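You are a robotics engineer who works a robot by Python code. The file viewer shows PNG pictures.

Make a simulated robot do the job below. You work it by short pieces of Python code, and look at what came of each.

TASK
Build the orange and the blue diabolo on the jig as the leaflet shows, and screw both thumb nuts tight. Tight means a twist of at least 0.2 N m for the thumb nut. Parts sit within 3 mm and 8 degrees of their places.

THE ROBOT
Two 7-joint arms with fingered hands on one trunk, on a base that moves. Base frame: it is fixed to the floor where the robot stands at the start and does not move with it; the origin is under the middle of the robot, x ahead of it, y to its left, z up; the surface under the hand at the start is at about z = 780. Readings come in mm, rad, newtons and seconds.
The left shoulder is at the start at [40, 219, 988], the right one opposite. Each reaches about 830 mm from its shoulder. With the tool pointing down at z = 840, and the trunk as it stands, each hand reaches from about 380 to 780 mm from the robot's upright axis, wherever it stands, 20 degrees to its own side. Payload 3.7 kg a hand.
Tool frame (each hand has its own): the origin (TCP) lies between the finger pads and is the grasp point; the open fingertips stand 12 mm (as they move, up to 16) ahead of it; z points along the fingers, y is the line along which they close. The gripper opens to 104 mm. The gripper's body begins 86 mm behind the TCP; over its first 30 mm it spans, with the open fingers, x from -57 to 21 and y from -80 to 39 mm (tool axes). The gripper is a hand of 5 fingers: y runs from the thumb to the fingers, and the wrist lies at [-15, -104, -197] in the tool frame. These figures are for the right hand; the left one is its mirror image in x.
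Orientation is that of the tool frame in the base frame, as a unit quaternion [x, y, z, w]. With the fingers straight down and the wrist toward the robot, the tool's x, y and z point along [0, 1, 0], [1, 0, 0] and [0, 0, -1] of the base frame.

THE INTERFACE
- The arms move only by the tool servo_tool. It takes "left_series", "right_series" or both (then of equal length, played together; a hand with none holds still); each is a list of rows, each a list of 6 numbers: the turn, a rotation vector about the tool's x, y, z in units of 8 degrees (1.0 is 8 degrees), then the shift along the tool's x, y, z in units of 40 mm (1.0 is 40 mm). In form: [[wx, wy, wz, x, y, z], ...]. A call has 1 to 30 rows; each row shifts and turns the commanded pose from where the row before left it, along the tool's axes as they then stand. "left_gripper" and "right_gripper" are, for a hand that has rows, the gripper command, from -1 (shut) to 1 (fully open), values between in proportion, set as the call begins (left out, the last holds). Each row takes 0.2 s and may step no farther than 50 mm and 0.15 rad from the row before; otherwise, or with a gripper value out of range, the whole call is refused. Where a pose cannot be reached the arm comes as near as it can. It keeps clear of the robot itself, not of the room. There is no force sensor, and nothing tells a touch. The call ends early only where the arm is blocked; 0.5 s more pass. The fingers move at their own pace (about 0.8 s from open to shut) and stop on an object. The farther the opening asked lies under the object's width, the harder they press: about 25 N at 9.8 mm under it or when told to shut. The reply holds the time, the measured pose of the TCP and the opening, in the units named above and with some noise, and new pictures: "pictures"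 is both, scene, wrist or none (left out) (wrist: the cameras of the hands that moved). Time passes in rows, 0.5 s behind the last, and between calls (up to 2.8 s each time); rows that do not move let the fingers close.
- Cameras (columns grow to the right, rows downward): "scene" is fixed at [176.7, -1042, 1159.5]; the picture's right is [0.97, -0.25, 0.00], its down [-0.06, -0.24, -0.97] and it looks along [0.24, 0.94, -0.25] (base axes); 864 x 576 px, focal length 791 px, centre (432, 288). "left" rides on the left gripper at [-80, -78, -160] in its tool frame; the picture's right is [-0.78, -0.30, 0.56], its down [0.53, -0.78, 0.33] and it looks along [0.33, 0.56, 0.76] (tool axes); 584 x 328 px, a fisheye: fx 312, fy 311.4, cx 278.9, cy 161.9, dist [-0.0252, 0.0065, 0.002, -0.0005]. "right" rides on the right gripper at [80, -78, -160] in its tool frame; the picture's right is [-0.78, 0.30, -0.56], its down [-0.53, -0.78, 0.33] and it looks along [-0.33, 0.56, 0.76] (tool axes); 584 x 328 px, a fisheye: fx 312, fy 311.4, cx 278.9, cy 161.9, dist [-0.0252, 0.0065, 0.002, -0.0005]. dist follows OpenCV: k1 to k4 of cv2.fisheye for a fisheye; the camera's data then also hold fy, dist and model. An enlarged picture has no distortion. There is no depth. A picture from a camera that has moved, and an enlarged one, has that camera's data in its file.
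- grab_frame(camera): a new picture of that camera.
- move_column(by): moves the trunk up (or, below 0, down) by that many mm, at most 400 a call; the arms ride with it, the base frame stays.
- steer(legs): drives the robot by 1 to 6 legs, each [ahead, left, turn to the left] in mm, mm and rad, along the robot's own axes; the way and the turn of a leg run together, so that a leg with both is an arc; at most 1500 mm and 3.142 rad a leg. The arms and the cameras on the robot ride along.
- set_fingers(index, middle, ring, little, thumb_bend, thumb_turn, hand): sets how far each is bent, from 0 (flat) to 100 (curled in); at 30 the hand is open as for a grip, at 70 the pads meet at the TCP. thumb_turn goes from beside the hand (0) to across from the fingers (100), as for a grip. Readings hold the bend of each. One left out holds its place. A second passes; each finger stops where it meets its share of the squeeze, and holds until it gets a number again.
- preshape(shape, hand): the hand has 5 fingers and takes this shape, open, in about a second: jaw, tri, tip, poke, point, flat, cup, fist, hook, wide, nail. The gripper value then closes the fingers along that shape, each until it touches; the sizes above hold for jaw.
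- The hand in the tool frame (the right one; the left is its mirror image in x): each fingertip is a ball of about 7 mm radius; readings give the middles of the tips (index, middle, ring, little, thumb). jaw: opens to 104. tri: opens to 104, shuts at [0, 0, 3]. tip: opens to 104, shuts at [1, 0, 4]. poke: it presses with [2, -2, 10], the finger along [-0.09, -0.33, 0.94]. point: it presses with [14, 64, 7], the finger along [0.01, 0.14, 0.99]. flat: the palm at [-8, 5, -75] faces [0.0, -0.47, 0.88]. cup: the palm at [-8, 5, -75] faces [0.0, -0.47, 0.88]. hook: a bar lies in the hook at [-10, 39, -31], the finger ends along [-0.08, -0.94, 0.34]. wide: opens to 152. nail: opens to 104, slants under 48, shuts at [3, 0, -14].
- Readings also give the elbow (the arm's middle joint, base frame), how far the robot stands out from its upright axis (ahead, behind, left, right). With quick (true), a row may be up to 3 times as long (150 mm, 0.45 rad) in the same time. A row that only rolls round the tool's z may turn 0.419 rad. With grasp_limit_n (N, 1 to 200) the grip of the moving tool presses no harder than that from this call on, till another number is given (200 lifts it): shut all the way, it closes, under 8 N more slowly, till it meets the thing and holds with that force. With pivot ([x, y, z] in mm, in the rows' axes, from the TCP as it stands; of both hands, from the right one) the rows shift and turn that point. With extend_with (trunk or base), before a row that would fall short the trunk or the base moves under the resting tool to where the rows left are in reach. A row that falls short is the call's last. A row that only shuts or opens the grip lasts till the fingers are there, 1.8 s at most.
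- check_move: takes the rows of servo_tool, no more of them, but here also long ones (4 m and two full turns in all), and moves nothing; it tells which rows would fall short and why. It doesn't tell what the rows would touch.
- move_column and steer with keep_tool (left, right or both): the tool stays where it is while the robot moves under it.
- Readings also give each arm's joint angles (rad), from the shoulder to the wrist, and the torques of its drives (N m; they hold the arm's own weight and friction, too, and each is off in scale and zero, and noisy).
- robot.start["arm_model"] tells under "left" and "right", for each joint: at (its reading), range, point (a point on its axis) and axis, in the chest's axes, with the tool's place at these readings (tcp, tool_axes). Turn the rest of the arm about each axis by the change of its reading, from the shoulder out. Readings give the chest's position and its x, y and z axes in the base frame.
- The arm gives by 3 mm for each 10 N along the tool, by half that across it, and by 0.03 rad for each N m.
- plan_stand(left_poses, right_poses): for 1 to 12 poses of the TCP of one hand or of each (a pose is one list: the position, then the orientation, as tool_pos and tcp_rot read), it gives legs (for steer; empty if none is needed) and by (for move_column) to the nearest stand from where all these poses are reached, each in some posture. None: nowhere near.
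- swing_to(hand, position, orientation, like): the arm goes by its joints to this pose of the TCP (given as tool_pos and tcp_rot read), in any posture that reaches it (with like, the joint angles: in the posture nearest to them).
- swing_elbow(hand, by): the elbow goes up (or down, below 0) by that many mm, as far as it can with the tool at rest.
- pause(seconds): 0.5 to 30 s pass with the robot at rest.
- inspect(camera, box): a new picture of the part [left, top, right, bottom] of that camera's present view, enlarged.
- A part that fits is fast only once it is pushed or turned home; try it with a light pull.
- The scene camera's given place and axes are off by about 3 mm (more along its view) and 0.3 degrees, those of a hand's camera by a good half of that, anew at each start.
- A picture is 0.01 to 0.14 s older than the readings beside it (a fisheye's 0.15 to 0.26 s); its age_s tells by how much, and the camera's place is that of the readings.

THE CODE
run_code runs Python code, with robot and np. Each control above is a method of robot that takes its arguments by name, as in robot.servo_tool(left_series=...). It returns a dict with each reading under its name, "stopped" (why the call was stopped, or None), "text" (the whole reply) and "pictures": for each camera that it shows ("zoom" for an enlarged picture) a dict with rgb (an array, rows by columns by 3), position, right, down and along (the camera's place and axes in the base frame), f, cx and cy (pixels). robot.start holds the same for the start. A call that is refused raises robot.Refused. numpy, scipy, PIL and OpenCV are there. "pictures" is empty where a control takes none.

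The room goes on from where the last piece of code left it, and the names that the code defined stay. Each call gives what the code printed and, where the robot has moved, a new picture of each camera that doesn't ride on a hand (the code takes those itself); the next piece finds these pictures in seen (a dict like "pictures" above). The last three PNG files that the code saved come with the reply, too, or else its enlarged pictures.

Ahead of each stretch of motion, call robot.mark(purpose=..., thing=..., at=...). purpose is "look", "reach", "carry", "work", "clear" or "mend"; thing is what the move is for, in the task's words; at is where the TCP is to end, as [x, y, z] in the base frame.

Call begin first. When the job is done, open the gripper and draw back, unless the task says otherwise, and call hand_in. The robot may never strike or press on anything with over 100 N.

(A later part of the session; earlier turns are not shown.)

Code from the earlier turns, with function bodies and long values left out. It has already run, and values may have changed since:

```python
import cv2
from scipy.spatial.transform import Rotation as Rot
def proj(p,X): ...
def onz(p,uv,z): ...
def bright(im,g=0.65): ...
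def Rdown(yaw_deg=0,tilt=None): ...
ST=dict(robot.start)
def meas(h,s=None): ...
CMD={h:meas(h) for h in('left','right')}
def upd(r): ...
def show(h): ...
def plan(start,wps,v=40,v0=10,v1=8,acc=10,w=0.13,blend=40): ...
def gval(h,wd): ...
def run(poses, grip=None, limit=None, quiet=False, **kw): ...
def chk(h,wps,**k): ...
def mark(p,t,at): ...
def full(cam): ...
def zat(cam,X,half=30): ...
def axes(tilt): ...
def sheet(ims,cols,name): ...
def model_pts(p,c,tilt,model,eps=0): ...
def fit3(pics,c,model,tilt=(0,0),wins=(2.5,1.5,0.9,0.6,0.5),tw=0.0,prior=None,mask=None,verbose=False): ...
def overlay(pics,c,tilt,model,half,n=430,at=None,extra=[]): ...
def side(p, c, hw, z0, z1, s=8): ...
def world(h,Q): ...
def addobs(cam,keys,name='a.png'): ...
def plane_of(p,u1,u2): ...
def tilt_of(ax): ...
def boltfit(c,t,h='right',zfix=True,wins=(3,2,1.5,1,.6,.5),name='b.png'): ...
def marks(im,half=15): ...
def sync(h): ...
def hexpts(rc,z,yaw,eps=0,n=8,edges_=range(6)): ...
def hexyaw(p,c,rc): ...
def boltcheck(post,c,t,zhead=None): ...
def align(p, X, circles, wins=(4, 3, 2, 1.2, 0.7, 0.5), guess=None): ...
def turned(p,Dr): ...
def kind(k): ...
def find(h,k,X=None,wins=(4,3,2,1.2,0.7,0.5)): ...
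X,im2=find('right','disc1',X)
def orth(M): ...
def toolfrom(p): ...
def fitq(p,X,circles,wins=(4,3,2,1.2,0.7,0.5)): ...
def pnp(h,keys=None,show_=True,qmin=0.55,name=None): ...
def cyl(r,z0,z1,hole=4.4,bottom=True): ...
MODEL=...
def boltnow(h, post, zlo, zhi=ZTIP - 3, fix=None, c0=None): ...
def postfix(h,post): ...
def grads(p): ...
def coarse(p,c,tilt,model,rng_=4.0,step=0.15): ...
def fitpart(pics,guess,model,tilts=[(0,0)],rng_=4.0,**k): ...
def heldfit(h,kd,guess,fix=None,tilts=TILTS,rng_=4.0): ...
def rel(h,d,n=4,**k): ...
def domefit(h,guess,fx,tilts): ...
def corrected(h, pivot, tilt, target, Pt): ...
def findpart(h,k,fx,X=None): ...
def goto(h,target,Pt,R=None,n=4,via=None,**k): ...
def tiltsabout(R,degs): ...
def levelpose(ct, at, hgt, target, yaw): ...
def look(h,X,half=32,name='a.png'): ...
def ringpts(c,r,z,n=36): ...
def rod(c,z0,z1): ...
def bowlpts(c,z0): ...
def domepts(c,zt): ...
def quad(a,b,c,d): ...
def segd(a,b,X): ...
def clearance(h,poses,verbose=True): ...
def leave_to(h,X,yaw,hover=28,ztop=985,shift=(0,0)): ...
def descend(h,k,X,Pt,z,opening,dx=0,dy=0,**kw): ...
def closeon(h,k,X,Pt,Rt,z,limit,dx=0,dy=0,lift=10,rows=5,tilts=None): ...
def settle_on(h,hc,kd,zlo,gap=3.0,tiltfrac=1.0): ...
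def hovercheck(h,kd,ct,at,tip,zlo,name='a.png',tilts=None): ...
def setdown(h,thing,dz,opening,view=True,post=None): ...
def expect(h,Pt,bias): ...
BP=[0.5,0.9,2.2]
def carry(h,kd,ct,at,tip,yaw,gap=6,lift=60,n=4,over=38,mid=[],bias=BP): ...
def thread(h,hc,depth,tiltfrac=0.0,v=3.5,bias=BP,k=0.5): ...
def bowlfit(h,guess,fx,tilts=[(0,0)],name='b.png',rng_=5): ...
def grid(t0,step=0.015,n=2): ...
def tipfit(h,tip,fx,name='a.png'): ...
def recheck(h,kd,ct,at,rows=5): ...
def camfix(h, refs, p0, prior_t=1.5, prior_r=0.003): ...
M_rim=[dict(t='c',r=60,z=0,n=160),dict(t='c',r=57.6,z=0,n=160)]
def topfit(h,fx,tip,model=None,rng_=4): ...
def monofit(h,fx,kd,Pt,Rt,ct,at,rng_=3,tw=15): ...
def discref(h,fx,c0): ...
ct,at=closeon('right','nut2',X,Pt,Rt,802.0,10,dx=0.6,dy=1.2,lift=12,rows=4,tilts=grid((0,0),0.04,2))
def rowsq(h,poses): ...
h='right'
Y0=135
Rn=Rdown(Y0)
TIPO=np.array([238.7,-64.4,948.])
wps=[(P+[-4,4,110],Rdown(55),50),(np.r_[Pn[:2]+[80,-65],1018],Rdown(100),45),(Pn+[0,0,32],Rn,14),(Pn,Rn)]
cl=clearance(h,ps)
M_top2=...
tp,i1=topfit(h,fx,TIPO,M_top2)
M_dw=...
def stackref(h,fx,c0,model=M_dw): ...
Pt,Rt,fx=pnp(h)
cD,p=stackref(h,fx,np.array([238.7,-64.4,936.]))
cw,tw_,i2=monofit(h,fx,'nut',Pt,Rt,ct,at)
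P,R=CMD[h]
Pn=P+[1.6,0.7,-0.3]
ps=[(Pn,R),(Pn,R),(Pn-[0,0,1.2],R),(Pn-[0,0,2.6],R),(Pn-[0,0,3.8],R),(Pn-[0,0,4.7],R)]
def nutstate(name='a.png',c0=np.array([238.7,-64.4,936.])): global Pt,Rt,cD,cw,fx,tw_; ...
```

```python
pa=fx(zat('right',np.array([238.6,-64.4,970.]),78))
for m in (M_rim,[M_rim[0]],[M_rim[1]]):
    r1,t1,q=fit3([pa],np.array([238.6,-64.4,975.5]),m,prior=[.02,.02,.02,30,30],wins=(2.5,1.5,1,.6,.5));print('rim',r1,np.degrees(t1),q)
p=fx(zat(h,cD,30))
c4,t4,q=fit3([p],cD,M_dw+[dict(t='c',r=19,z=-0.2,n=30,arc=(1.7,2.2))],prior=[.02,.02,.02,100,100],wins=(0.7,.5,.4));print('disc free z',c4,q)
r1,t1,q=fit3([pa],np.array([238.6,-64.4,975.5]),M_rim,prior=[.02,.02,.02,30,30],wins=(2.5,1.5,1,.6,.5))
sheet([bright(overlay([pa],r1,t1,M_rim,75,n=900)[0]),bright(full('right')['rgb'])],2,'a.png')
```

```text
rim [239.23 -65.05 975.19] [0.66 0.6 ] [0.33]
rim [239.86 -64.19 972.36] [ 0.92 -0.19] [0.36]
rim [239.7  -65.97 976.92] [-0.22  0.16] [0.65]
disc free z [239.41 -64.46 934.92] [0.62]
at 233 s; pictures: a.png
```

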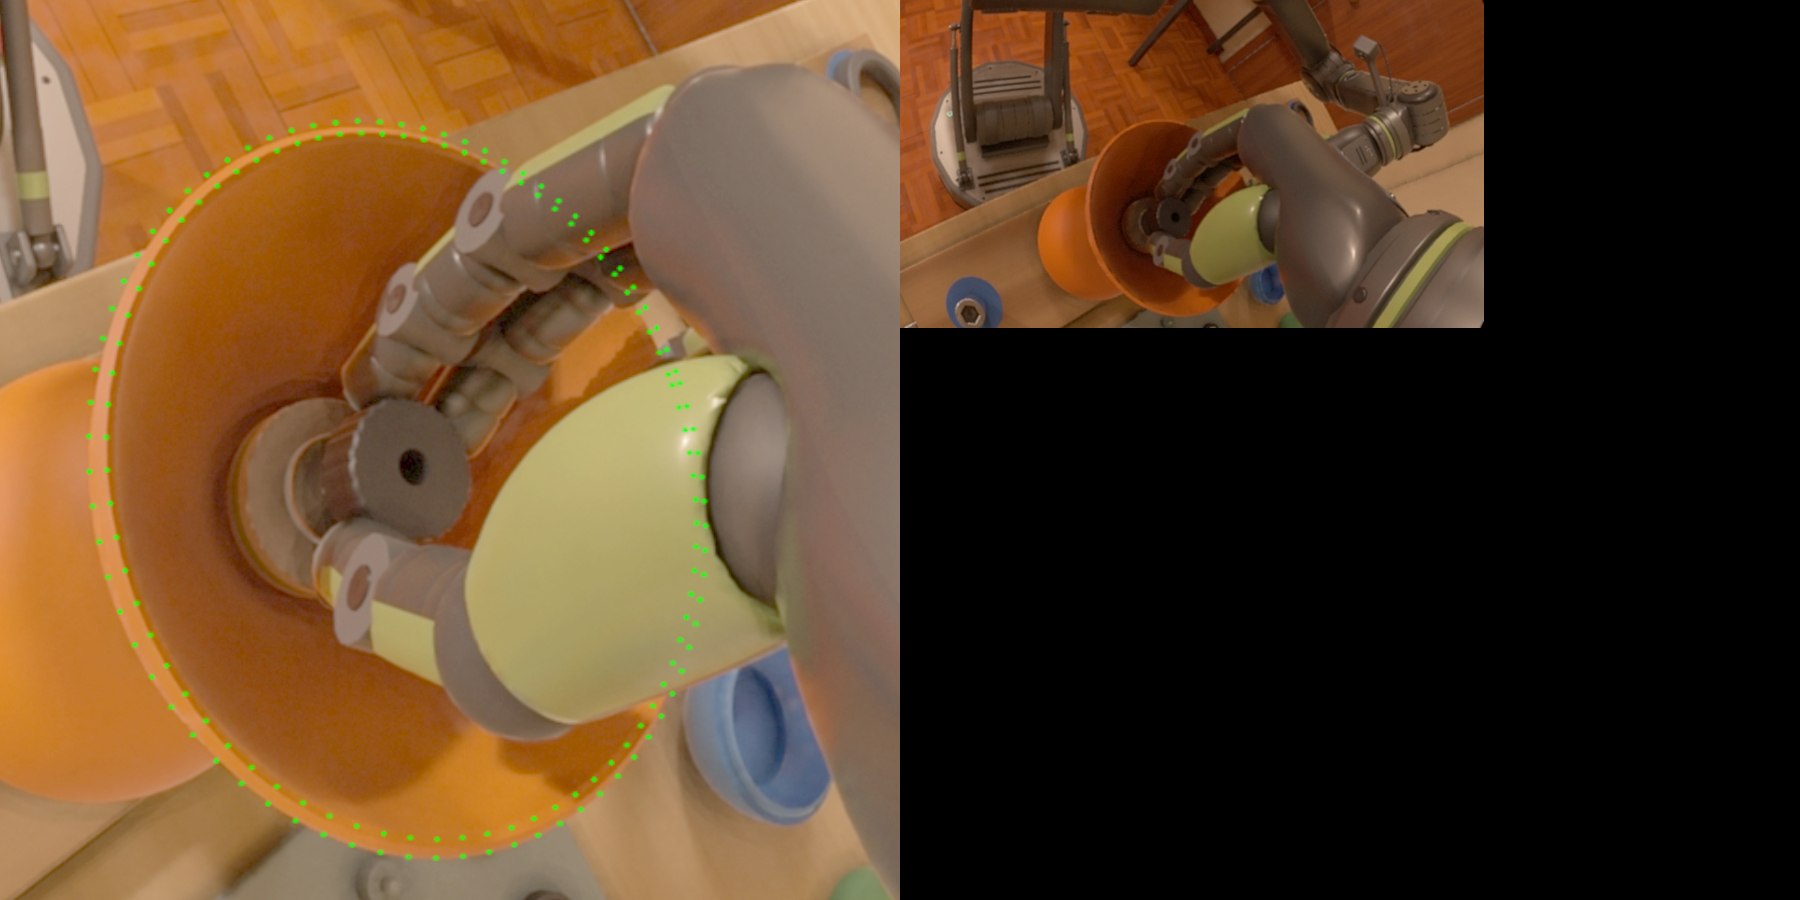

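```python
mark('work','thumb nut',CMD[h][0]+[0,0,-3])
P,R=CMD[h];Pn=P+[-0.4,-0.5,-0.9]
run({h:[(Pn,R),(Pn-[0,0,1.1],R),(Pn-[0,0,1.1],R)]})
nutstate()
```

```text
right t 234.3 pos [240.1 -65.9 957.8] err [ 1.06 -1.26  1.01] rot err deg [-0.04  0.11  0.03] yaw 135.0 w 18.3 q [1.604, 0.389, -1.058, 1.471, 2.185, -1.82, -1.023] elb [184.8, -345.2, 1011.0] chest z 988.4
pnp ['postB'] true TCP [237.48 -64.3  957.13] -cmd [-1.56  0.34  0.35] sd [0.84 0.64 1.98] rot [ 0.05  0.06 -0.08] res 0.01694084025194087
disc [239.48 -64.92 936.  ] [0.67]
nut [239.41 -64.28 959.44] [-0.48 -0.7 ] [0.53] in tool [-1.38 -1.34 -2.31]
offset [ 0.12  0.52 -4.16] [[8.6, 15.3, 4.7], [-8.6, 14.9, 3.9], [-24.5, -5.4, -64.7], [-36.0, -6.5, -70.3], [0.1, -17.9, 2.8]] [13.7, 0.29, 6.11, -0.12, 0.5, 0.25, 0.06]
at 234 s; pictures: scene, a.png
```

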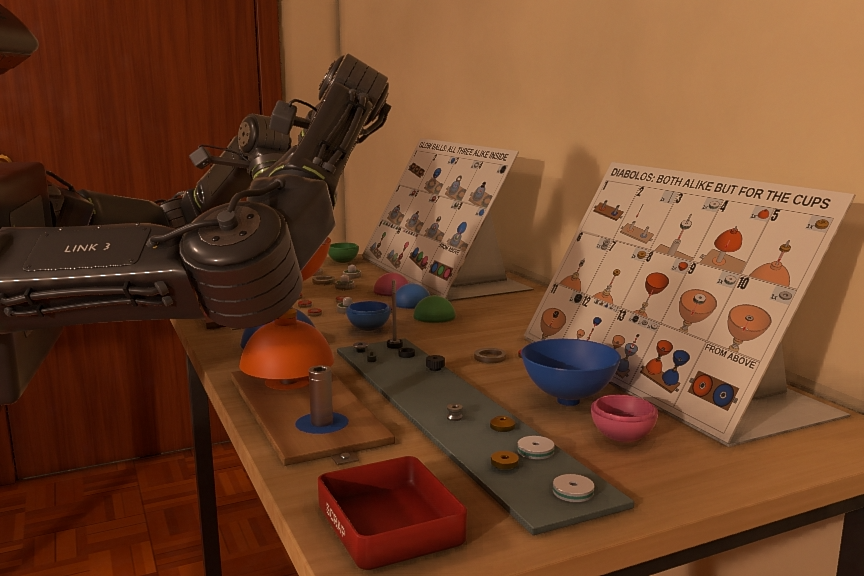

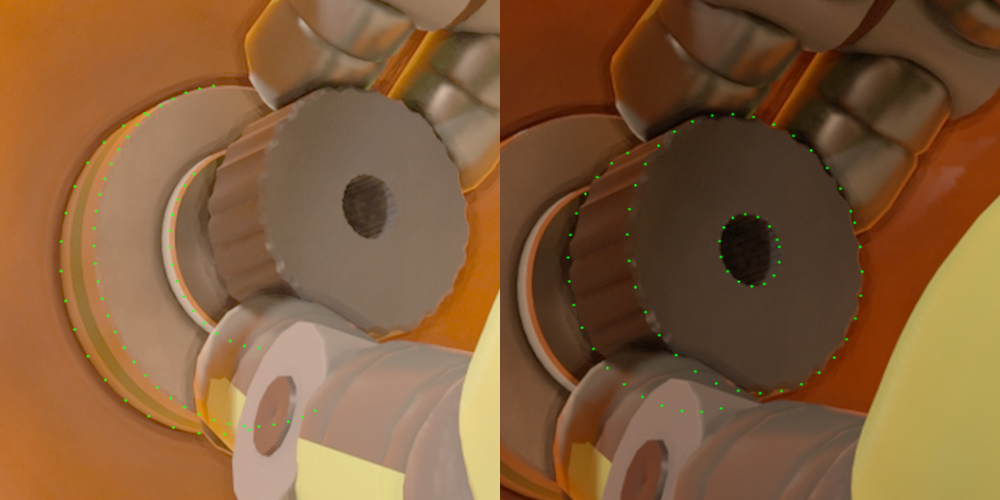

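```python
P,R=CMD[h]
run({h:[(P-[0,0,1.2],R),(P-[0,0,2.5],R),(P-[0,0,2.5],R)]})
nutstate()
```

```text
right t 235.0 pos [238.7 -63.6 954.1] err [-0.34  1.04 -0.19] rot err deg [-0.04  0.11  0.03] yaw 135.0 w 18.0 q [1.599, 0.389, -1.059, 1.475, 2.182, -1.817, -1.023] elb [184.1, -342.4, 1006.5] chest z 988.5
pnp ['postB'] true TCP [237.69 -64.5  954.42] -cmd [-1.34  0.14  0.13] sd [0.84 0.63 1.98] rot [-0.03  0.03 -0.05] res 0.008829961403176156
disc [239.8  -65.51 936.  ] [0.68]
nut [239.72 -64.35 956.72] [0.3  0.66] [0.53] in tool [-1.54 -1.32 -2.31]
offset [-0.26  1.25 -6.88] [[8.6, 15.3, 4.7], [-8.6, 14.9, 3.9], [-24.5, -5.4, -64.7], [-36.0, -6.5, -70.3], [0.1, -17.9, 2.8]] [14.12, 0.17, 5.66, -0.06, 0.37, 0.18, 0.08]
at 235 s; pictures: scene, a.png
```

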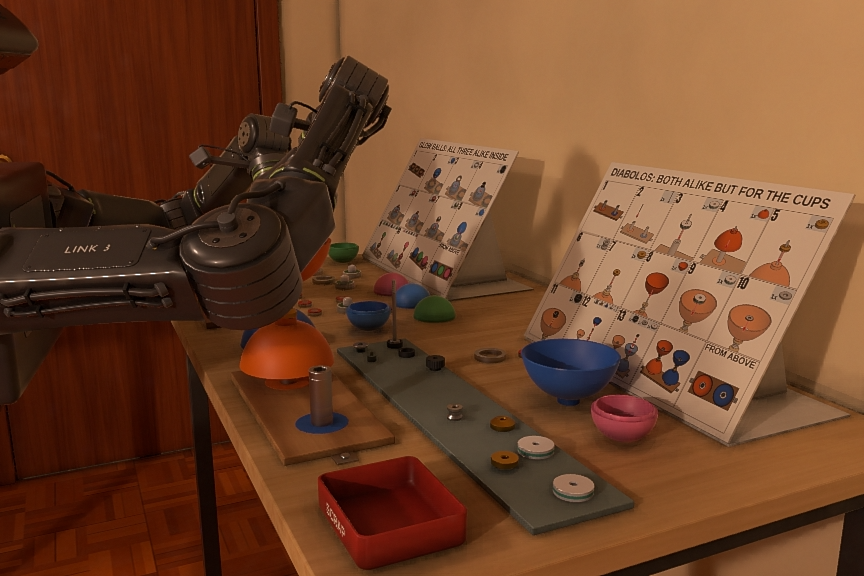

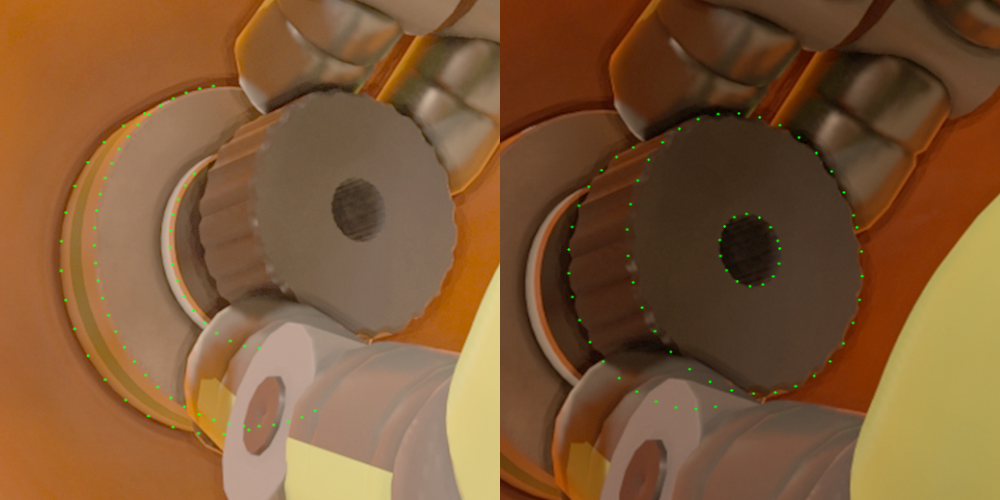

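```python
P,R=CMD[h];cxy=np.array([-1.4,-1.35,0]);A135=P+R@cxy
def axis_at(y): return A135+np.array([-2.2,-0.7,0])*(135-y)/110
def spose(y,z,dxy=(0,0)):
    Rr=Rdown(y);Pp=axis_at(y)-Rr@cxy;Pp[2]=z;Pp[:2]+=dxy;return Pp,Rr
def yawseq(y0,y1,wmax=8.2,w0=3,acc=3):
    T=abs(y1-y0)
    for n in range(1,60):
        k=np.arange(n);s=np.minimum(np.minimum(w0+acc*k,w0+acc*k[::-1]),wmax)
        if s.sum()>=T: break
    return y0+np.cumsum(s)/s.sum()*(y1-y0)
z0=P[2];ys=yawseq(135,-5)
ps=[spose(y,z0-0.4*(135-y)/140) for y in ys];print(len(ps));clearance(h,ps)
mark('work','thumb nut',ps[-1][0])
run({h:ps})
nutstate()
```

```text
19
clearance [(('base', 'bowlO'), 56), (('base', 'boltO'), 90), (('fore', 'bowlO'), 105), (('cam', 'bowlO'), 124)] elbow [ 152. -361. 1116.] q [ 2.01  0.46 -1.42  2.1   1.44 -1.76  1.69]
right t 239.1 pos [239.  -63.6 954.2] err [-0.65  0.62  0.31] rot err deg [-0.17 -0.15  0.22] yaw -4.8 w 17.5 q [2.021, 0.459, -1.422, 2.096, 1.447, -1.761, 1.682] elb [149.5, -361.4, 1116.1] chest z 987.2
pnp [] true TCP [239.32 -64.19 954.34] -cmd [-0.33  0.03  0.46] sd [2. 2. 2.] rot [0. 0. 0.] res None
disc [237.33 -65.21 936.  ] [0.75]
nut [237.54 -65.36 956.65] [1.05 0.36] [0.62] in tool [-1.32 -1.66 -2.32]
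offset [ 0.12  0.14 -6.94] [[9.4, 13.9, 4.6], [-8.6, 14.9, 3.9], [-25.5, -3.8, -66.4], [-36.0, -6.5, -70.3], [0.1, -17.9, 2.8]] [11.46, 0.03, 5.44, -2.28, -0.79, -0.31, 0.13]
at 239 s; pictures: scene, a.png
```

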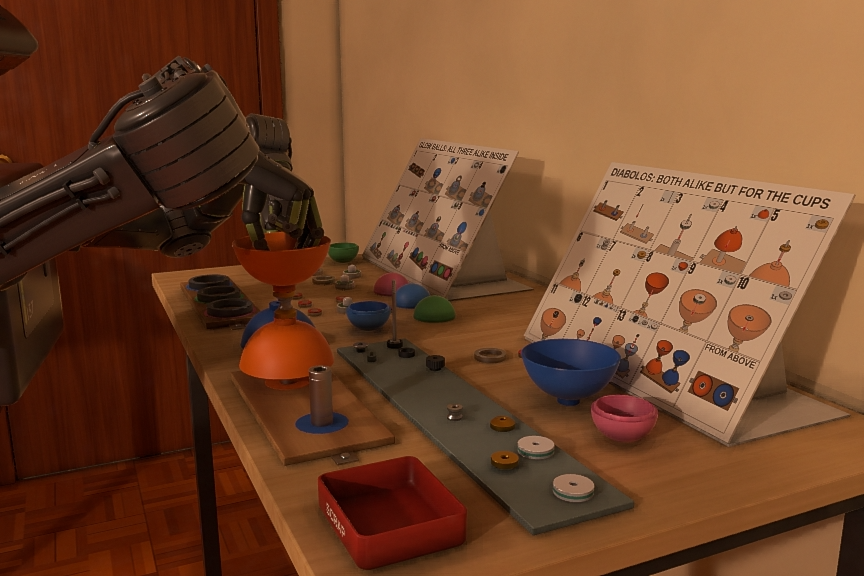

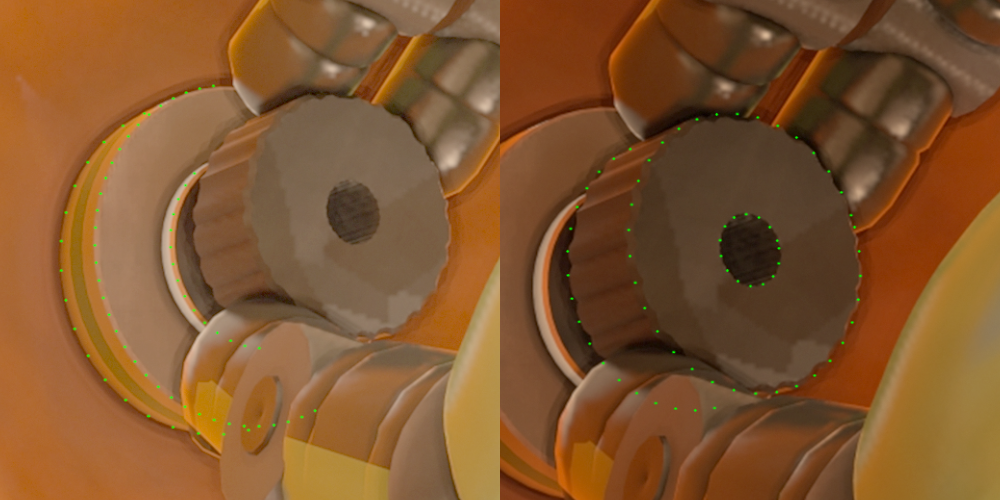

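```python
Pa,Ra=spose(135,0);Pb,Rb=spose(-5,0)
cp=np.r_[np.linalg.solve((Ra-Rb)[:2,:2],(Pb-Pa)[:2]),0];print('pivot',cp)
def roll(h,dyaw,cp,wait=0,dz=0,grip=None,limit=None,wmax=14,w0=4,acc=4,tail=0,quiet=False,dxy=(0,0)):
    # wait rows (with a small shift), then a pure roll about the pivot by dyaw degrees (counter-clockwise from above > 0)
    P,R=CMD[h];d=np.r_[dxy,dz].astype(float);rows=[[0,0,0]+(R.T@d/40/wait).tolist() for _ in range(wait)] if wait else []
    if not wait: d=d*0
    ys=np.diff(np.r_[0,yawseq(0,dyaw,wmax,w0,acc)]) if dyaw else []
    rows+=[[0,0,-float(y)/8,0,0,0] for y in ys]+[[0]*6]*tail
    a={h+'_series':rows,'pivot':[float(x) for x in cp]}
    if grip is not None: a[h+'_gripper']=gval(h,grip)
    if limit is not None: a['grasp_limit_n']=limit
    r=upd(robot.servo_tool(**a))
    Rn=R@Rot.from_euler('z',-dyaw,degrees=True).as_matrix();CMD[h]=(P+d+R@cp-Rn@cp,Rn)
    if r.get('stopped'): CMD[h]=meas(h)
    if not quiet: show(h)
    return r
def nuth(h,c0,name='a.png',znut=955.):
    Pt,Rt,fx=pnp(h,show_=False)
    p=fx(zat(h,c0+[0,0,8],30));u,s=coarse(p,c0,(0,0),M_dw,4,0.1)
    cD,t,q=fit3([p],onz(p,u,c0[2]),M_dw,prior=[.02,.02,100,100,100],wins=(1.0,0.7,.5,.4))
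    g=np.r_[cD[:2],znut];u,s=coarse(p,g,(0,0),MODEL['nut'],4,0.1)
    c,t,q2=fit3([p],onz(p,u,znut),MODEL['nut'],prior=[.02,.02,100,100,100],wins=(1,.7,.5,.4))
    C=p['position'];d=c-C;lam=((cD-C)[:2]@d[:2])/(d[:2]@d[:2]);X=C+lam*d
    print('disc',cD,q,'nut top over disc %.2f'%(X[2]-cD[2]),q2,'side %.2f'%np.linalg.norm((X-cD)[:2]),'nut in tool',Rt.T@(X-Pt),'w',ST[h+'_width'],'tq7',ST[h+'_joint torques'][6])
    im=bright(overlay([p],c,t,MODEL['nut'],28,n=500,at=c0+[0,0,10],extra=[model_pts(p,cD,(0,0),M_dw)[::2]])[0])
    if name: sheet([im],1,name)
    return X[2]-cD[2],im,p,c
C0=np.array([238.6,-64.5,936.])
_,i0,_,_=nuth(h,C0,None,956.5)
mark('work','thumb nut',CMD[h][0])
roll(h,140,cp,wait=2,dz=0,grip=35,tail=1)
_,i1,_,_=nuth(h,C0,None,956.5);sheet([i0,i1],2,'a.png');print(ST[h+'_fingertips'])
```

```text
pivot [-0.34 -0.2   0.  ]
disc [237.28 -65.21 936.  ] [0.66] nut top over disc 21.12 [0.5] side 0.10 nut in tool [-1.13 -1.85 -2.78] w 17.5 tq7 0.13
right t 243.4 pos [238.2 -66.5 954. ] err [-0.84 -1.86  0.11] rot err deg [0.02 0.26 0.18] yaw 135.2 w 36.2 q [1.595, 0.396, -1.061, 1.48, 2.182, -1.815, -1.026] elb [184.4, -345.2, 1011.2] chest z 990.0
disc [239.37 -65.55 936.  ] [0.67] nut top over disc 21.98 [0.66] side 0.11 nut in tool [-1.53 -1.11 -4.14] w 36.2 tq7 0.13
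[[8.9, 23.9, 3.2], [-8.8, 25.2, 3.9], [-25.3, -7.2, -56.8], [-35.7, -8.6, -62.3], [-1.3, -25.6, 3.1]]
at 243 s; pictures: scene, a.png
```

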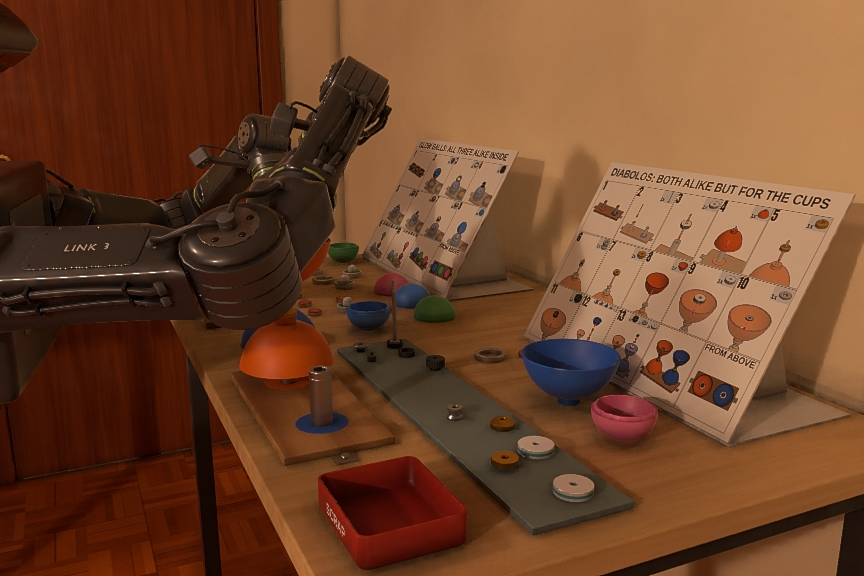

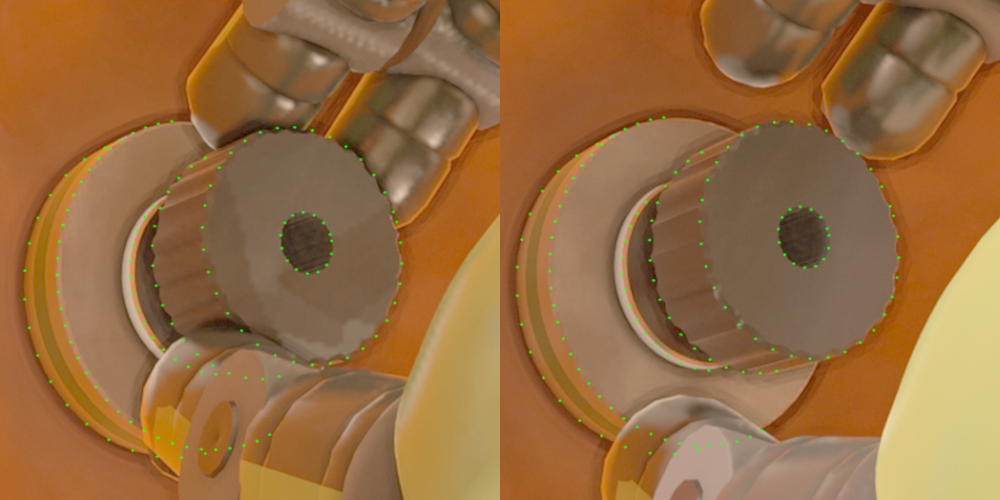

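```python
def stroke(h,cp,ang=140,dz=-0.4,limit=10,wmax=14,tail=0,quiet=True,nclose=2):
    P,R=CMD[h];rows=[[0]*6]*nclose+([[0,0,0]+(R.T@np.array([0,0,dz])/40).tolist()] if dz else [])
    ys=np.diff(np.r_[0,yawseq(0,ang,wmax,4,4)]);rows+=[[0,0,float(y)/8,0,0,0] for y in ys]+[[0]*6]*tail
    r=upd(robot.servo_tool(**{h+'_series':rows,'pivot':[float(x) for x in cp],h+'_gripper':-1,'grasp_limit_n':limit}))
    Rn=R@Rot.from_euler('z',ang,degrees=True).as_matrix();CMD[h]=(P+[0,0,dz]+R@cp-Rn@cp,Rn)
    if r.get('stopped'): CMD[h]=meas(h)
    show(h);print('   tq',ST[h+'_joint torques'],ST[h+'_fingertips'][:2],ST[h+'_fingertips'][4])
    return r
ims=[]
for k in range(2):
    r=stroke(h,cp)
    a,im,_,_=nuth(h,C0,None,956.5);ims.append(im)
    if r.get('stopped'): break
    roll(h,140,cp,wait=2,grip=35,wmax=16,quiet=True)
    a,im,_,_=nuth(h,C0,None,956.5);ims.append(im)
sheet(ims,4,'a.png')
```

```text
right t 247.5 pos [239.1 -66.5 954.9] err [-0.55 -2.28  1.41] rot err deg [0.   0.   0.22] yaw -4.8 w 19.4 q [2.033, 0.464, -1.438, 2.093, 1.457, -1.745, 1.679] elb [144.9, -364.6, 1118.4] chest z 986.4
   tq [10.82, -0.2, 5.75, -2.36, -1.07, -0.14, 0.17] [[8.2, 14.3, 2.9], [-8.7, 16.4, 4.3]] [-0.1, -17.9, 2.8]
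disc [239.44 -69.15 936.  ] [0.41] nut top over disc 23.07 [0.64] side 0.46 nut in tool [-3.98 -0.68 -3.18] w 19.4 tq7 0.17
disc [240.24 -64.05 936.  ] [0.67] nut top over disc 21.80 [0.6] side 0.11 nut in tool [-1.89 -1.69 -3.7 ] w 35.9 tq7 0.09
right t 255.2 pos [238.7 -64.4 954.1] err [-0.95 -0.18  1.01] rot err deg [ 0.15 -0.17  0.22] yaw -4.8 w 17.1 q [2.049, 0.463, -1.456, 2.096, 1.463, -1.728, 1.689] elb [145.8, -364.7, 1123.6] chest z 985.6
   tq [11.51, -0.29, 5.56, -3.0, -0.79, -0.29, 0.15] [[8.1, 11.6, 4.4], [-9.2, 17.1, 4.3]] [-0.9, -19.0, 3.3]
disc [237.23 -68.18 936.  ] [0.57] nut top over disc 21.37 [0.56] side 0.68 nut in tool [-5.93 -1.85 -3.  ] w 17.1 tq7 0.15
disc [239.2  -65.33 936.  ] [0.58] nut top over disc 21.16 [0.61] side 0.25 nut in tool [-0.43 -0.96 -4.32] w 34.6 tq7 0.13
at 259 s; pictures: scene, a.png
```

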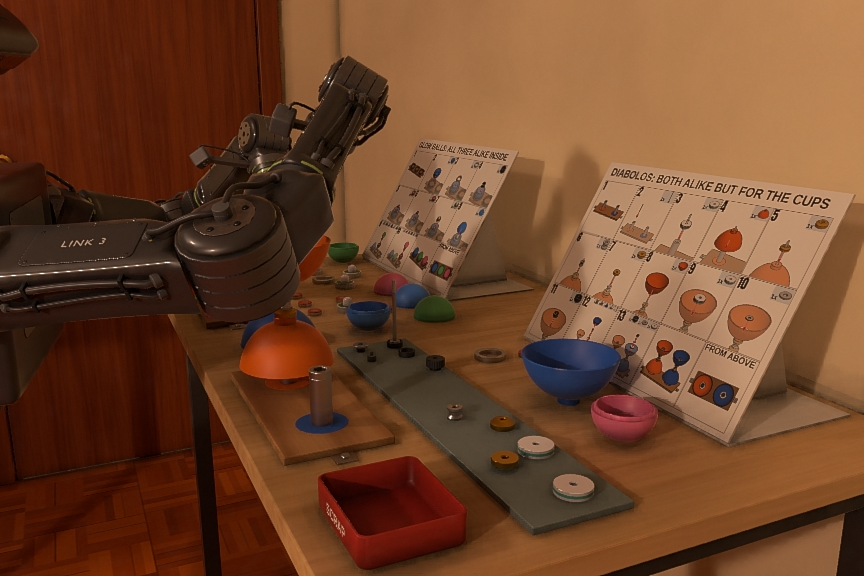

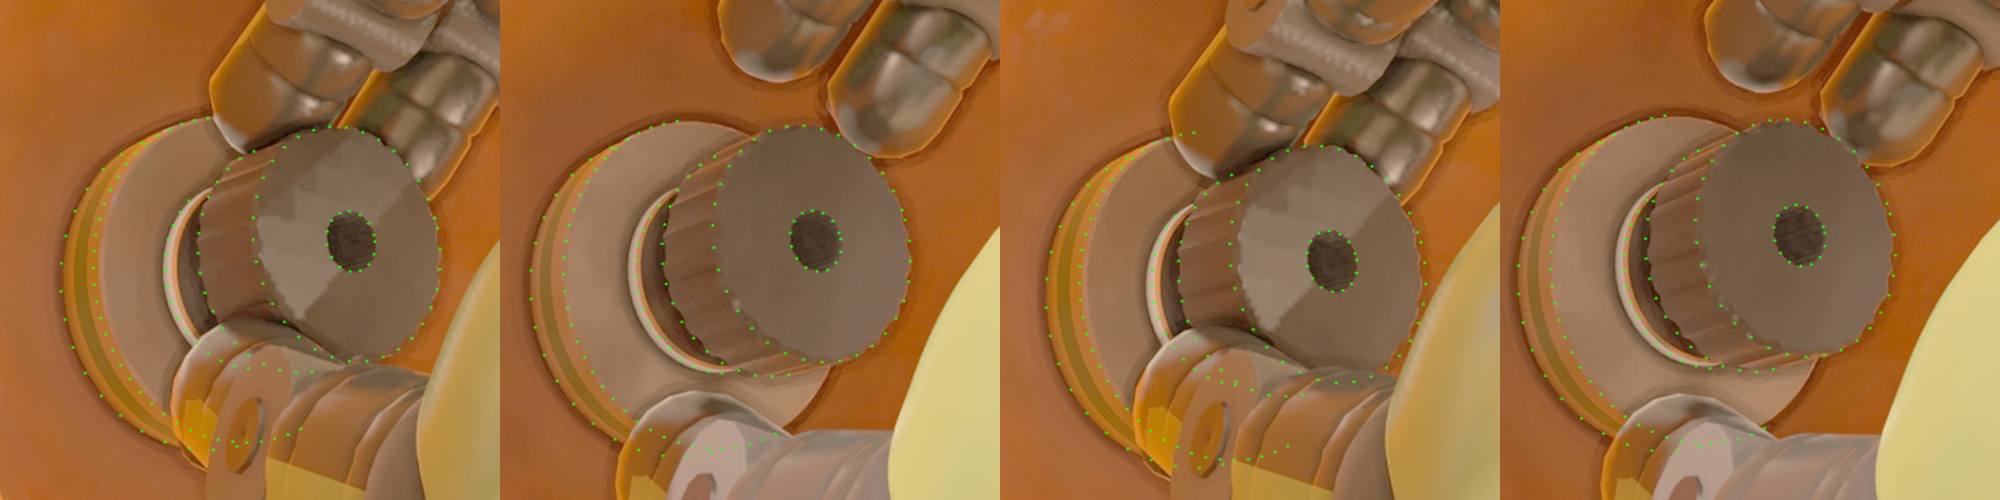

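```python
ims=[]
for k in range(2):
    r=stroke(h,cp,wmax=8.2,nclose=3,limit=12)
    a,im,_,_=nuth(h,C0,None,956.);ims.append(im)
    if r.get('stopped'): break
    roll(h,140,cp,wait=2,grip=36,wmax=12,quiet=True)
    a,im,_,_=nuth(h,C0,None,956.);ims.append(im)
sheet(ims,4,'a.png')
```

```text
right t 264.8 pos [238.8 -64.9 953.4] err [-0.85 -0.68  0.71] rot err deg [ 0.15 -0.17  0.06] yaw -4.9 w 17.9 q [2.073, 0.469, -1.484, 2.1, 1.471, -1.703, 1.693] elb [142.0, -365.7, 1130.9] chest z 988.6
   tq [10.21, -0.46, 5.52, -2.79, -0.72, -0.28, 0.05] [[8.3, 15.2, 4.4], [-9.4, 16.0, 4.3]] [-0.6, -18.1, 2.9]
disc [238.89 -66.93 936.  ] [0.61] nut top over disc 20.58 [0.62] side 0.11 nut in tool [-2.41 -0.47 -1.11] w 17.9 tq7 0.05
disc [240.43 -65.26 936.  ] [0.52] nut top over disc 20.82 [0.61] side 0.38 nut in tool [-0.21 -1.69 -3.61] w 35.0 tq7 0.08
right t 274.6 pos [239.1 -63.7 952.2] err [-0.55  0.52 -0.09] rot err deg [0.08 0.08 0.22] yaw -4.8 w 18.8 q [2.093, 0.468, -1.501, 2.094, 1.485, -1.686, 1.689] elb [140.4, -363.4, 1133.9] chest z 985.2
   tq [11.19, -0.34, 5.19, -2.86, -0.74, -0.3, 0.14] [[8.4, 14.9, 4.7], [-9.0, 16.3, 2.8]] [-0.1, -15.9, 3.7]
disc [238.25 -66.19 936.  ] [0.66] nut top over disc 20.06 [0.56] side 0.19 nut in tool [-2.86 -0.82 -2.54] w 18.8 tq7 0.14
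disc [237.12 -65.67 936.  ] [0.68] nut top over disc 20.51 [0.65] side 0.14 nut in tool [-0.63 -1.39 -4.23] w 36.6 tq7 0.07
at 279 s; pictures: scene, a.png
```

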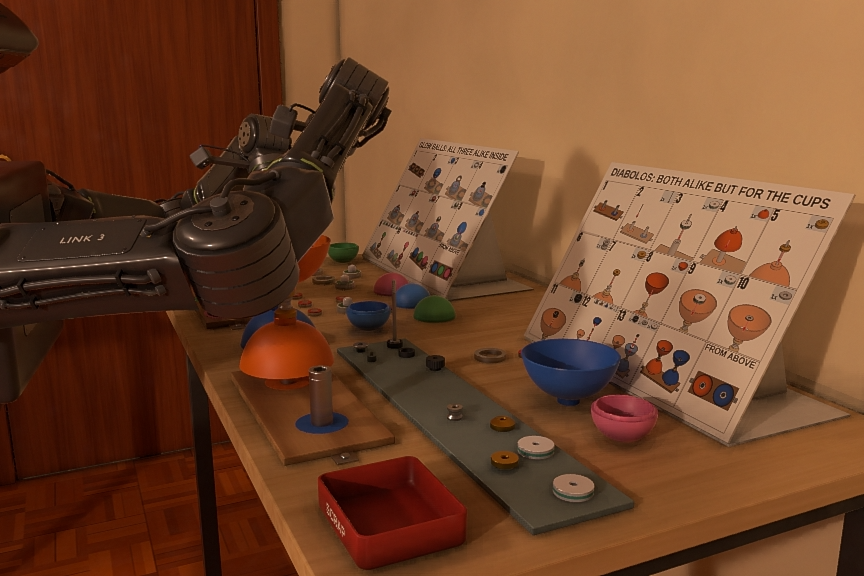

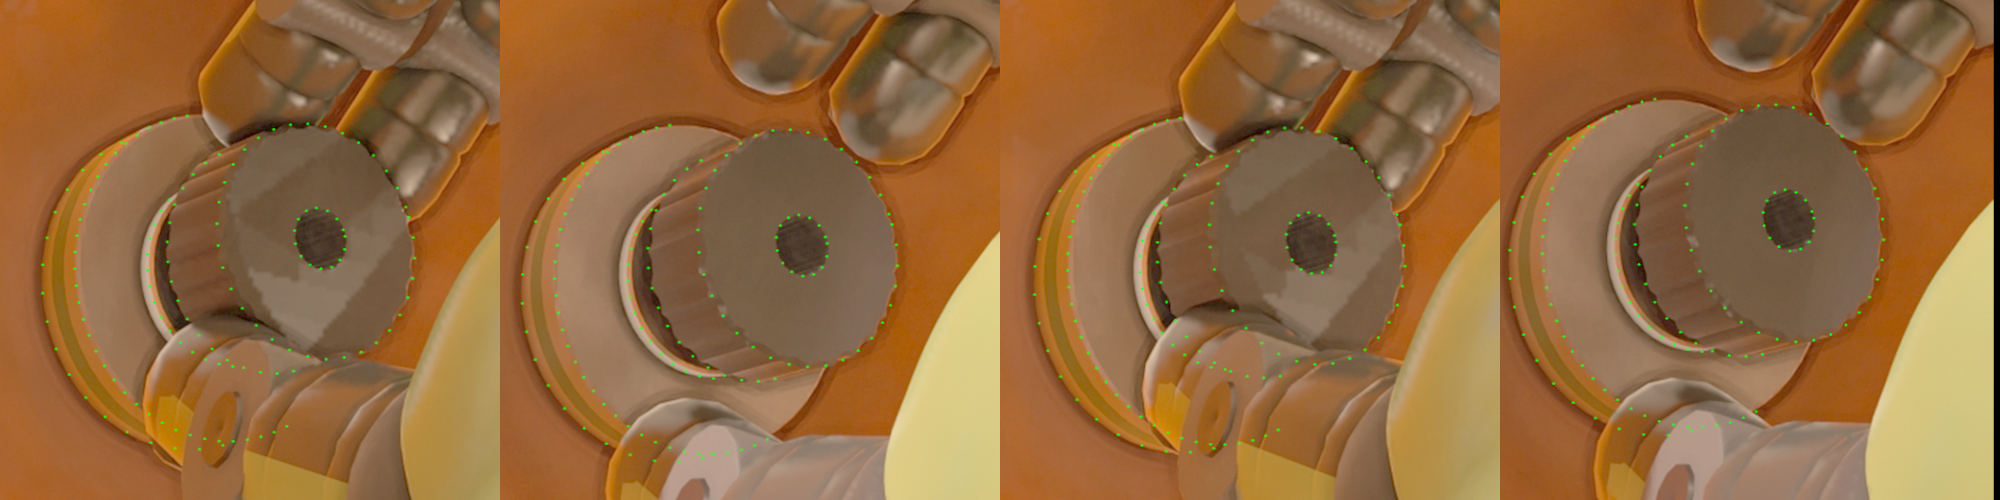

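```python
ims=[]
for k in range(4):
    r=stroke(h,cp,wmax=8.4,nclose=2,limit=12,dz=-0.3)
    a,im,_,_=nuth(h,C0,None,955.5);ims.append(im)
    if r.get('stopped'): break
    roll(h,140,cp,wait=2,grip=36,wmax=13,quiet=True)
    a,im,_,_=nuth(h,C0,None,955.5);ims.append(im)
sheet([cv2.resize(i,(400,400)) for i in ims],4,'a.png')
```

```text
right t 284.7 pos [239.7 -64.5 951.3] err [ 0.05 -0.28 -0.69] rot err deg [-0.25 -0.07 -0.11] yaw -5.1 w 19.2 q [2.115, 0.468, -1.527, 2.1, 1.491, -1.67, 1.698] elb [134.5, -364.4, 1140.6] chest z 987.6
   tq [10.4, -0.39, 5.84, -3.14, -0.78, -0.21, 0.08] [[8.9, 13.5, 3.5], [-9.8, 15.2, 2.9]] [-1.3, -17.5, 2.2]
disc [238.19 -66.57 936.  ] [0.57] nut top over disc 19.78 [0.56] side 0.28 nut in tool [-2.76 -0.75 -2.53] w 19.2 tq7 0.08
disc [239.06 -65.84 936.  ] [0.51] nut top over disc 20.05 [0.67] side 0.35 nut in tool [-0.59 -1.57 -4.15] w 37.3 tq7 0.15
right t 294.6 pos [240.8 -63.2 952.8] err [1.15 1.02 1.11] rot err deg [ 0.15 -0.33  0.06] yaw -4.9 w 20.1 q [2.126, 0.469, -1.543, 2.1, 1.492, -1.648, 1.7] elb [134.9, -365.3, 1137.4] chest z 986.9
   tq [11.13, -0.39, 5.5, -2.71, -0.79, -0.32, 0.07] [[8.8, 13.9, 3.2], [-9.8, 16.7, 2.9]] [-0.7, -17.7, 1.7]
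disc [238.99 -67.55 936.  ] [0.57] nut top over disc 19.74 [0.6] side 0.25 nut in tool [-4.04 -0.87 -1.99] w 20.1 tq7 0.07
disc [239.21 -64.8  936.  ] [0.64] nut top over disc 20.00 [0.65] side 0.19 nut in tool [-1.89 -0.68 -3.5 ] w 37.1 tq7 0.15
right t 304.2 pos [239.  -63.8 951.6] err [-0.65  0.42  0.21] rot err deg [-0.15  0.17 -0.11] yaw -5.1 w 18.9 q [2.152, 0.464, -1.567, 2.091, 1.517, -1.632, 1.696] elb [132.0, -365.4, 1150.3] chest z 986.5
   tq [11.75, -0.32, 6.26, -3.53, -0.93, -0.3, 0.11] [[8.8, 14.2, 3.4], [-9.2, 15.3, 4.4]] [-0.4, -18.3, 3.5]
disc [238.79 -66.54 936.  ] [0.51] nut top over disc 19.02 [0.53] side 0.23 nut in tool [-2.74 -1.11 -1.19] w 18.9 tq7 0.11
disc [240.23 -64.87 936.  ] [0.67] nut top over disc 19.55 [0.64] side 0.20 nut in tool [-0.75 -1.3  -4.48] w 37.3 tq7 0.16
right t 314.0 pos [239.7 -64.8 950.8] err [ 0.05 -0.58 -0.29] rot err deg [ 0.01  0.16 -0.27] yaw -5.3 w 18.0 q [2.161, 0.468, -1.585, 2.098, 1.515, -1.616, 1.703] elb [128.8, -365.6, 1152.5] chest z 988.3
   tq [11.54, 0.17, 6.24, -3.42, -1.25, -0.19, 0.11] [[9.3, 14.8, 3.5], [-8.9, 15.3, 4.1]] [0.5, -18.5, 2.5]
disc [239.54 -66.35 936.  ] [0.56] nut top over disc 18.64 [0.53] side 0.06 nut in tool [-1.7  -0.74 -1.41] w 18.0 tq7 0.11
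disc [240.79 -64.69 936.  ] [0.65] nut top over disc 18.99 [0.65] side 0.28 nut in tool [-1.31 -1.95 -3.25] w 35.6 tq7 0.14
at 319 s; pictures: scene, a.png
```

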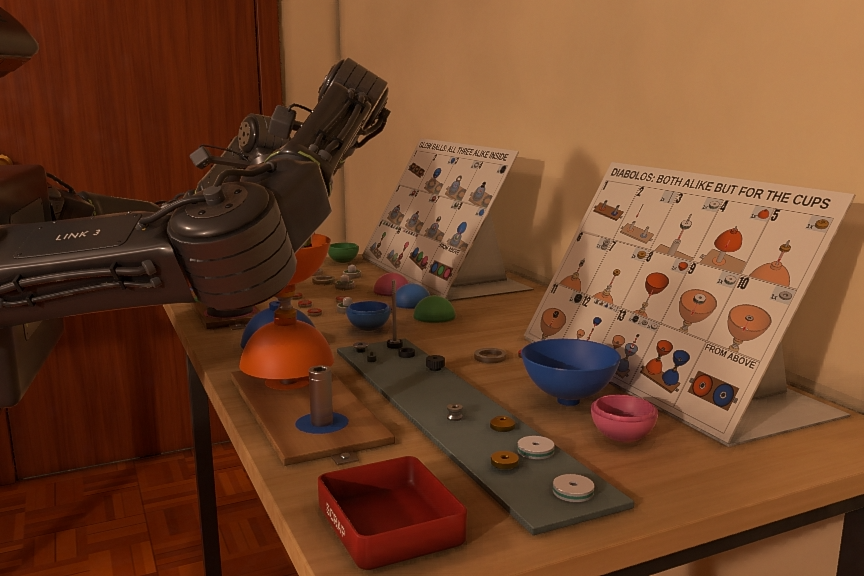

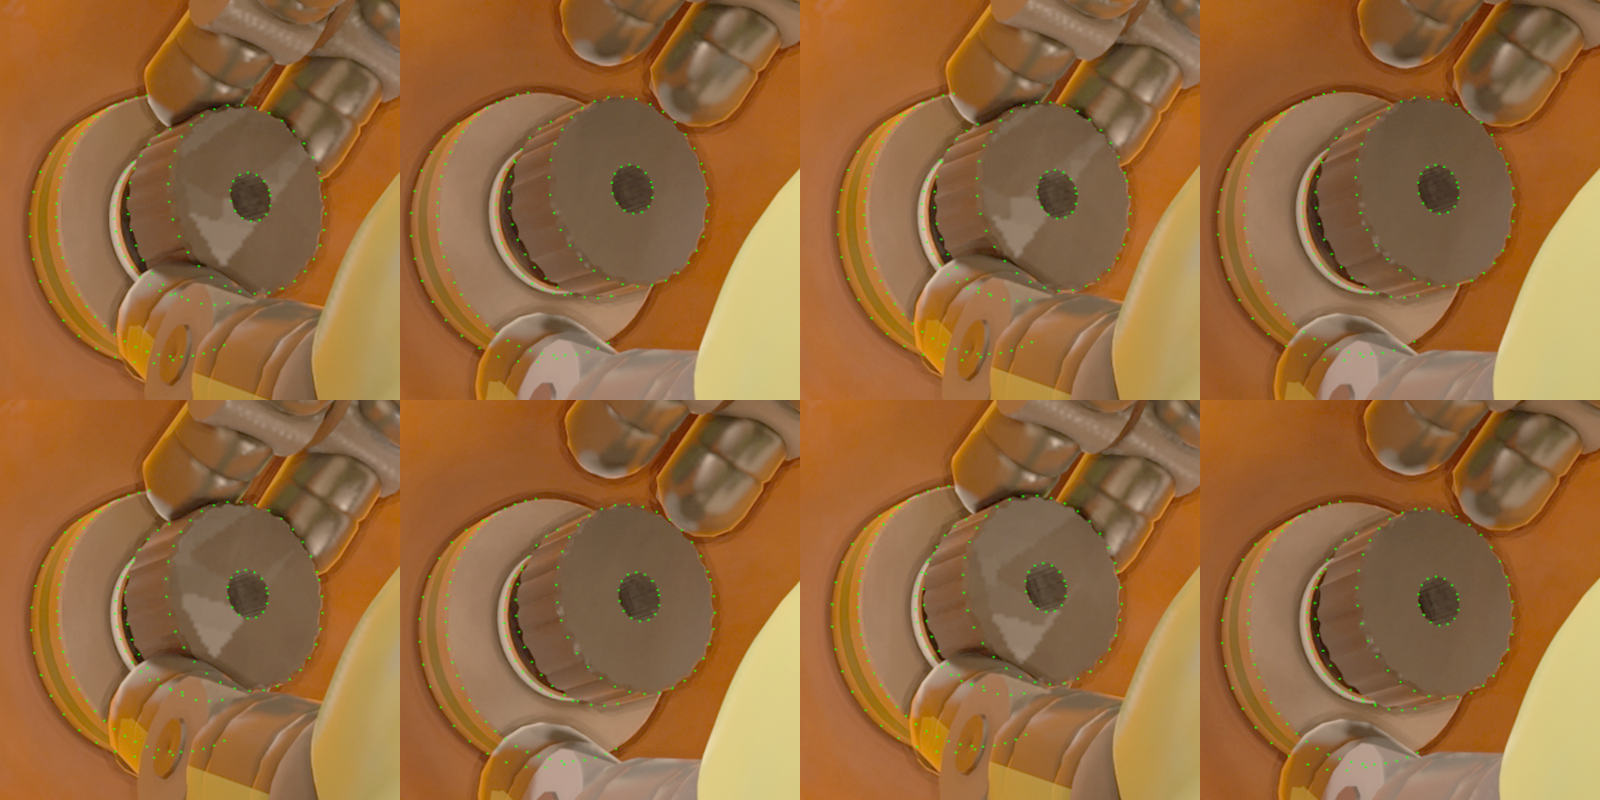

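```python
def knurl(p,c,yaw,N=None):
    # brightness along the nut's side, by azimuth in the tool's frame (deg, counter-clockwise from above)
    th=np.radians(np.arange(-190,-80,0.5)+0.);a=th+np.radians(yaw)+np.radians(270)
    d=p['position']-c;a0=np.arctan2(d[1],d[0]);a=a0+np.radians(np.arange(-55,40,0.5))
    Z=np.linspace(-1.5,-9.5,40);X=c+np.stack([12.7*np.cos(a)[None]+0*Z[:,None],12.7*np.sin(a)[None]+0*Z[:,None],Z[:,None]+0*a[None]],-1)
    uv=proj(p,X).astype(np.float32);im=cv2.remap(p['rgb'],uv[...,0]-.5,uv[...,1]-.5,cv2.INTER_CUBIC).astype(float)
    g=im.mean((0,2));from scipy.ndimage import gaussian_filter1d as gf
    g=g-gf(g,20);g*=np.hanning(len(g));rel_=a-np.radians(yaw)
    F={n:(g*np.exp(-1j*n*rel_)).sum() for n in range(14,34)}
    n=N or max(F,key=lambda k:abs(F[k]))
    return n,round(float(np.degrees(-np.angle(F[n]))/n),1),round(abs(F[n]),1),np.clip((im-im.mean())*5+128,0,255).astype(np.uint8)
def yawof(h): R=CMD[h][1];return np.degrees(np.arctan2(R[1,1],R[0,1]))
a,im,p,c=nuth(h,C0,None,955.);k0=knurl(p,c,yawof(h));print(k0[:3],knurl(p,c,yawof(h),24)[:3])
r=stroke(h,cp,wmax=8.4,nclose=2,limit=12,dz=-0.2)
a,im2,p,c=nuth(h,C0,None,955.);k1=knurl(p,c,yawof(h));print(k1[:3],knurl(p,c,yawof(h),24)[:3])
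sheet([im,im2,cv2.resize(k0[3],(500,120)),cv2.resize(k1[3],(500,120))],2,'a.png')
```

```text
disc [240.82 -64.7  936.  ] [0.53] nut top over disc 19.01 [0.62] side 0.29 nut in tool [-1.32 -1.97 -3.28] w 35.6 tq7 0.14
(21, -6.4, np.float64(91.4)) (24, -6.3, np.float64(46.8))
Traceback (most recent call last):
  File "code154", line 15, in <module>
    r=stroke(h,cp,wmax=8.4,nclose=2,limit=12,dz=-0.2)
  File "code151", line 8, in stroke
    show(h);print('   tq',ST[h+'_joint torques'],ST[h+'_fingertips'][:2],ST[h+'_fingertips'][4])
    ~~~~^^^
  File "code16", line 16, in show
    print(h,'t',ST['time_s'],'pos',P,'err',P-Pc,'rot err deg',np.degrees(Rot.from_matrix(R@Rc.T).as_rotvec()),'yaw %.1f'%yawof(R),'w',ST[h+'_width'],'q',ST[h+'_joint angles'],'elb',ST[h+'_elbow'],'chest z',ST['chest position'][2])
                                                                                                                         ~~~~~^^^
  File "code154", line 13, in yawof
    def yawof(h): R=CMD[h][1];return np.degrees(np.arctan2(R[1,1],R[0,1]))
                    ~~~^^^
TypeError: unhashable type: 'numpy.ndarray'
at 324 s; pictures: scene, 1301_zoom.png, 1302_zoom.png, 1303_zoom.png
```

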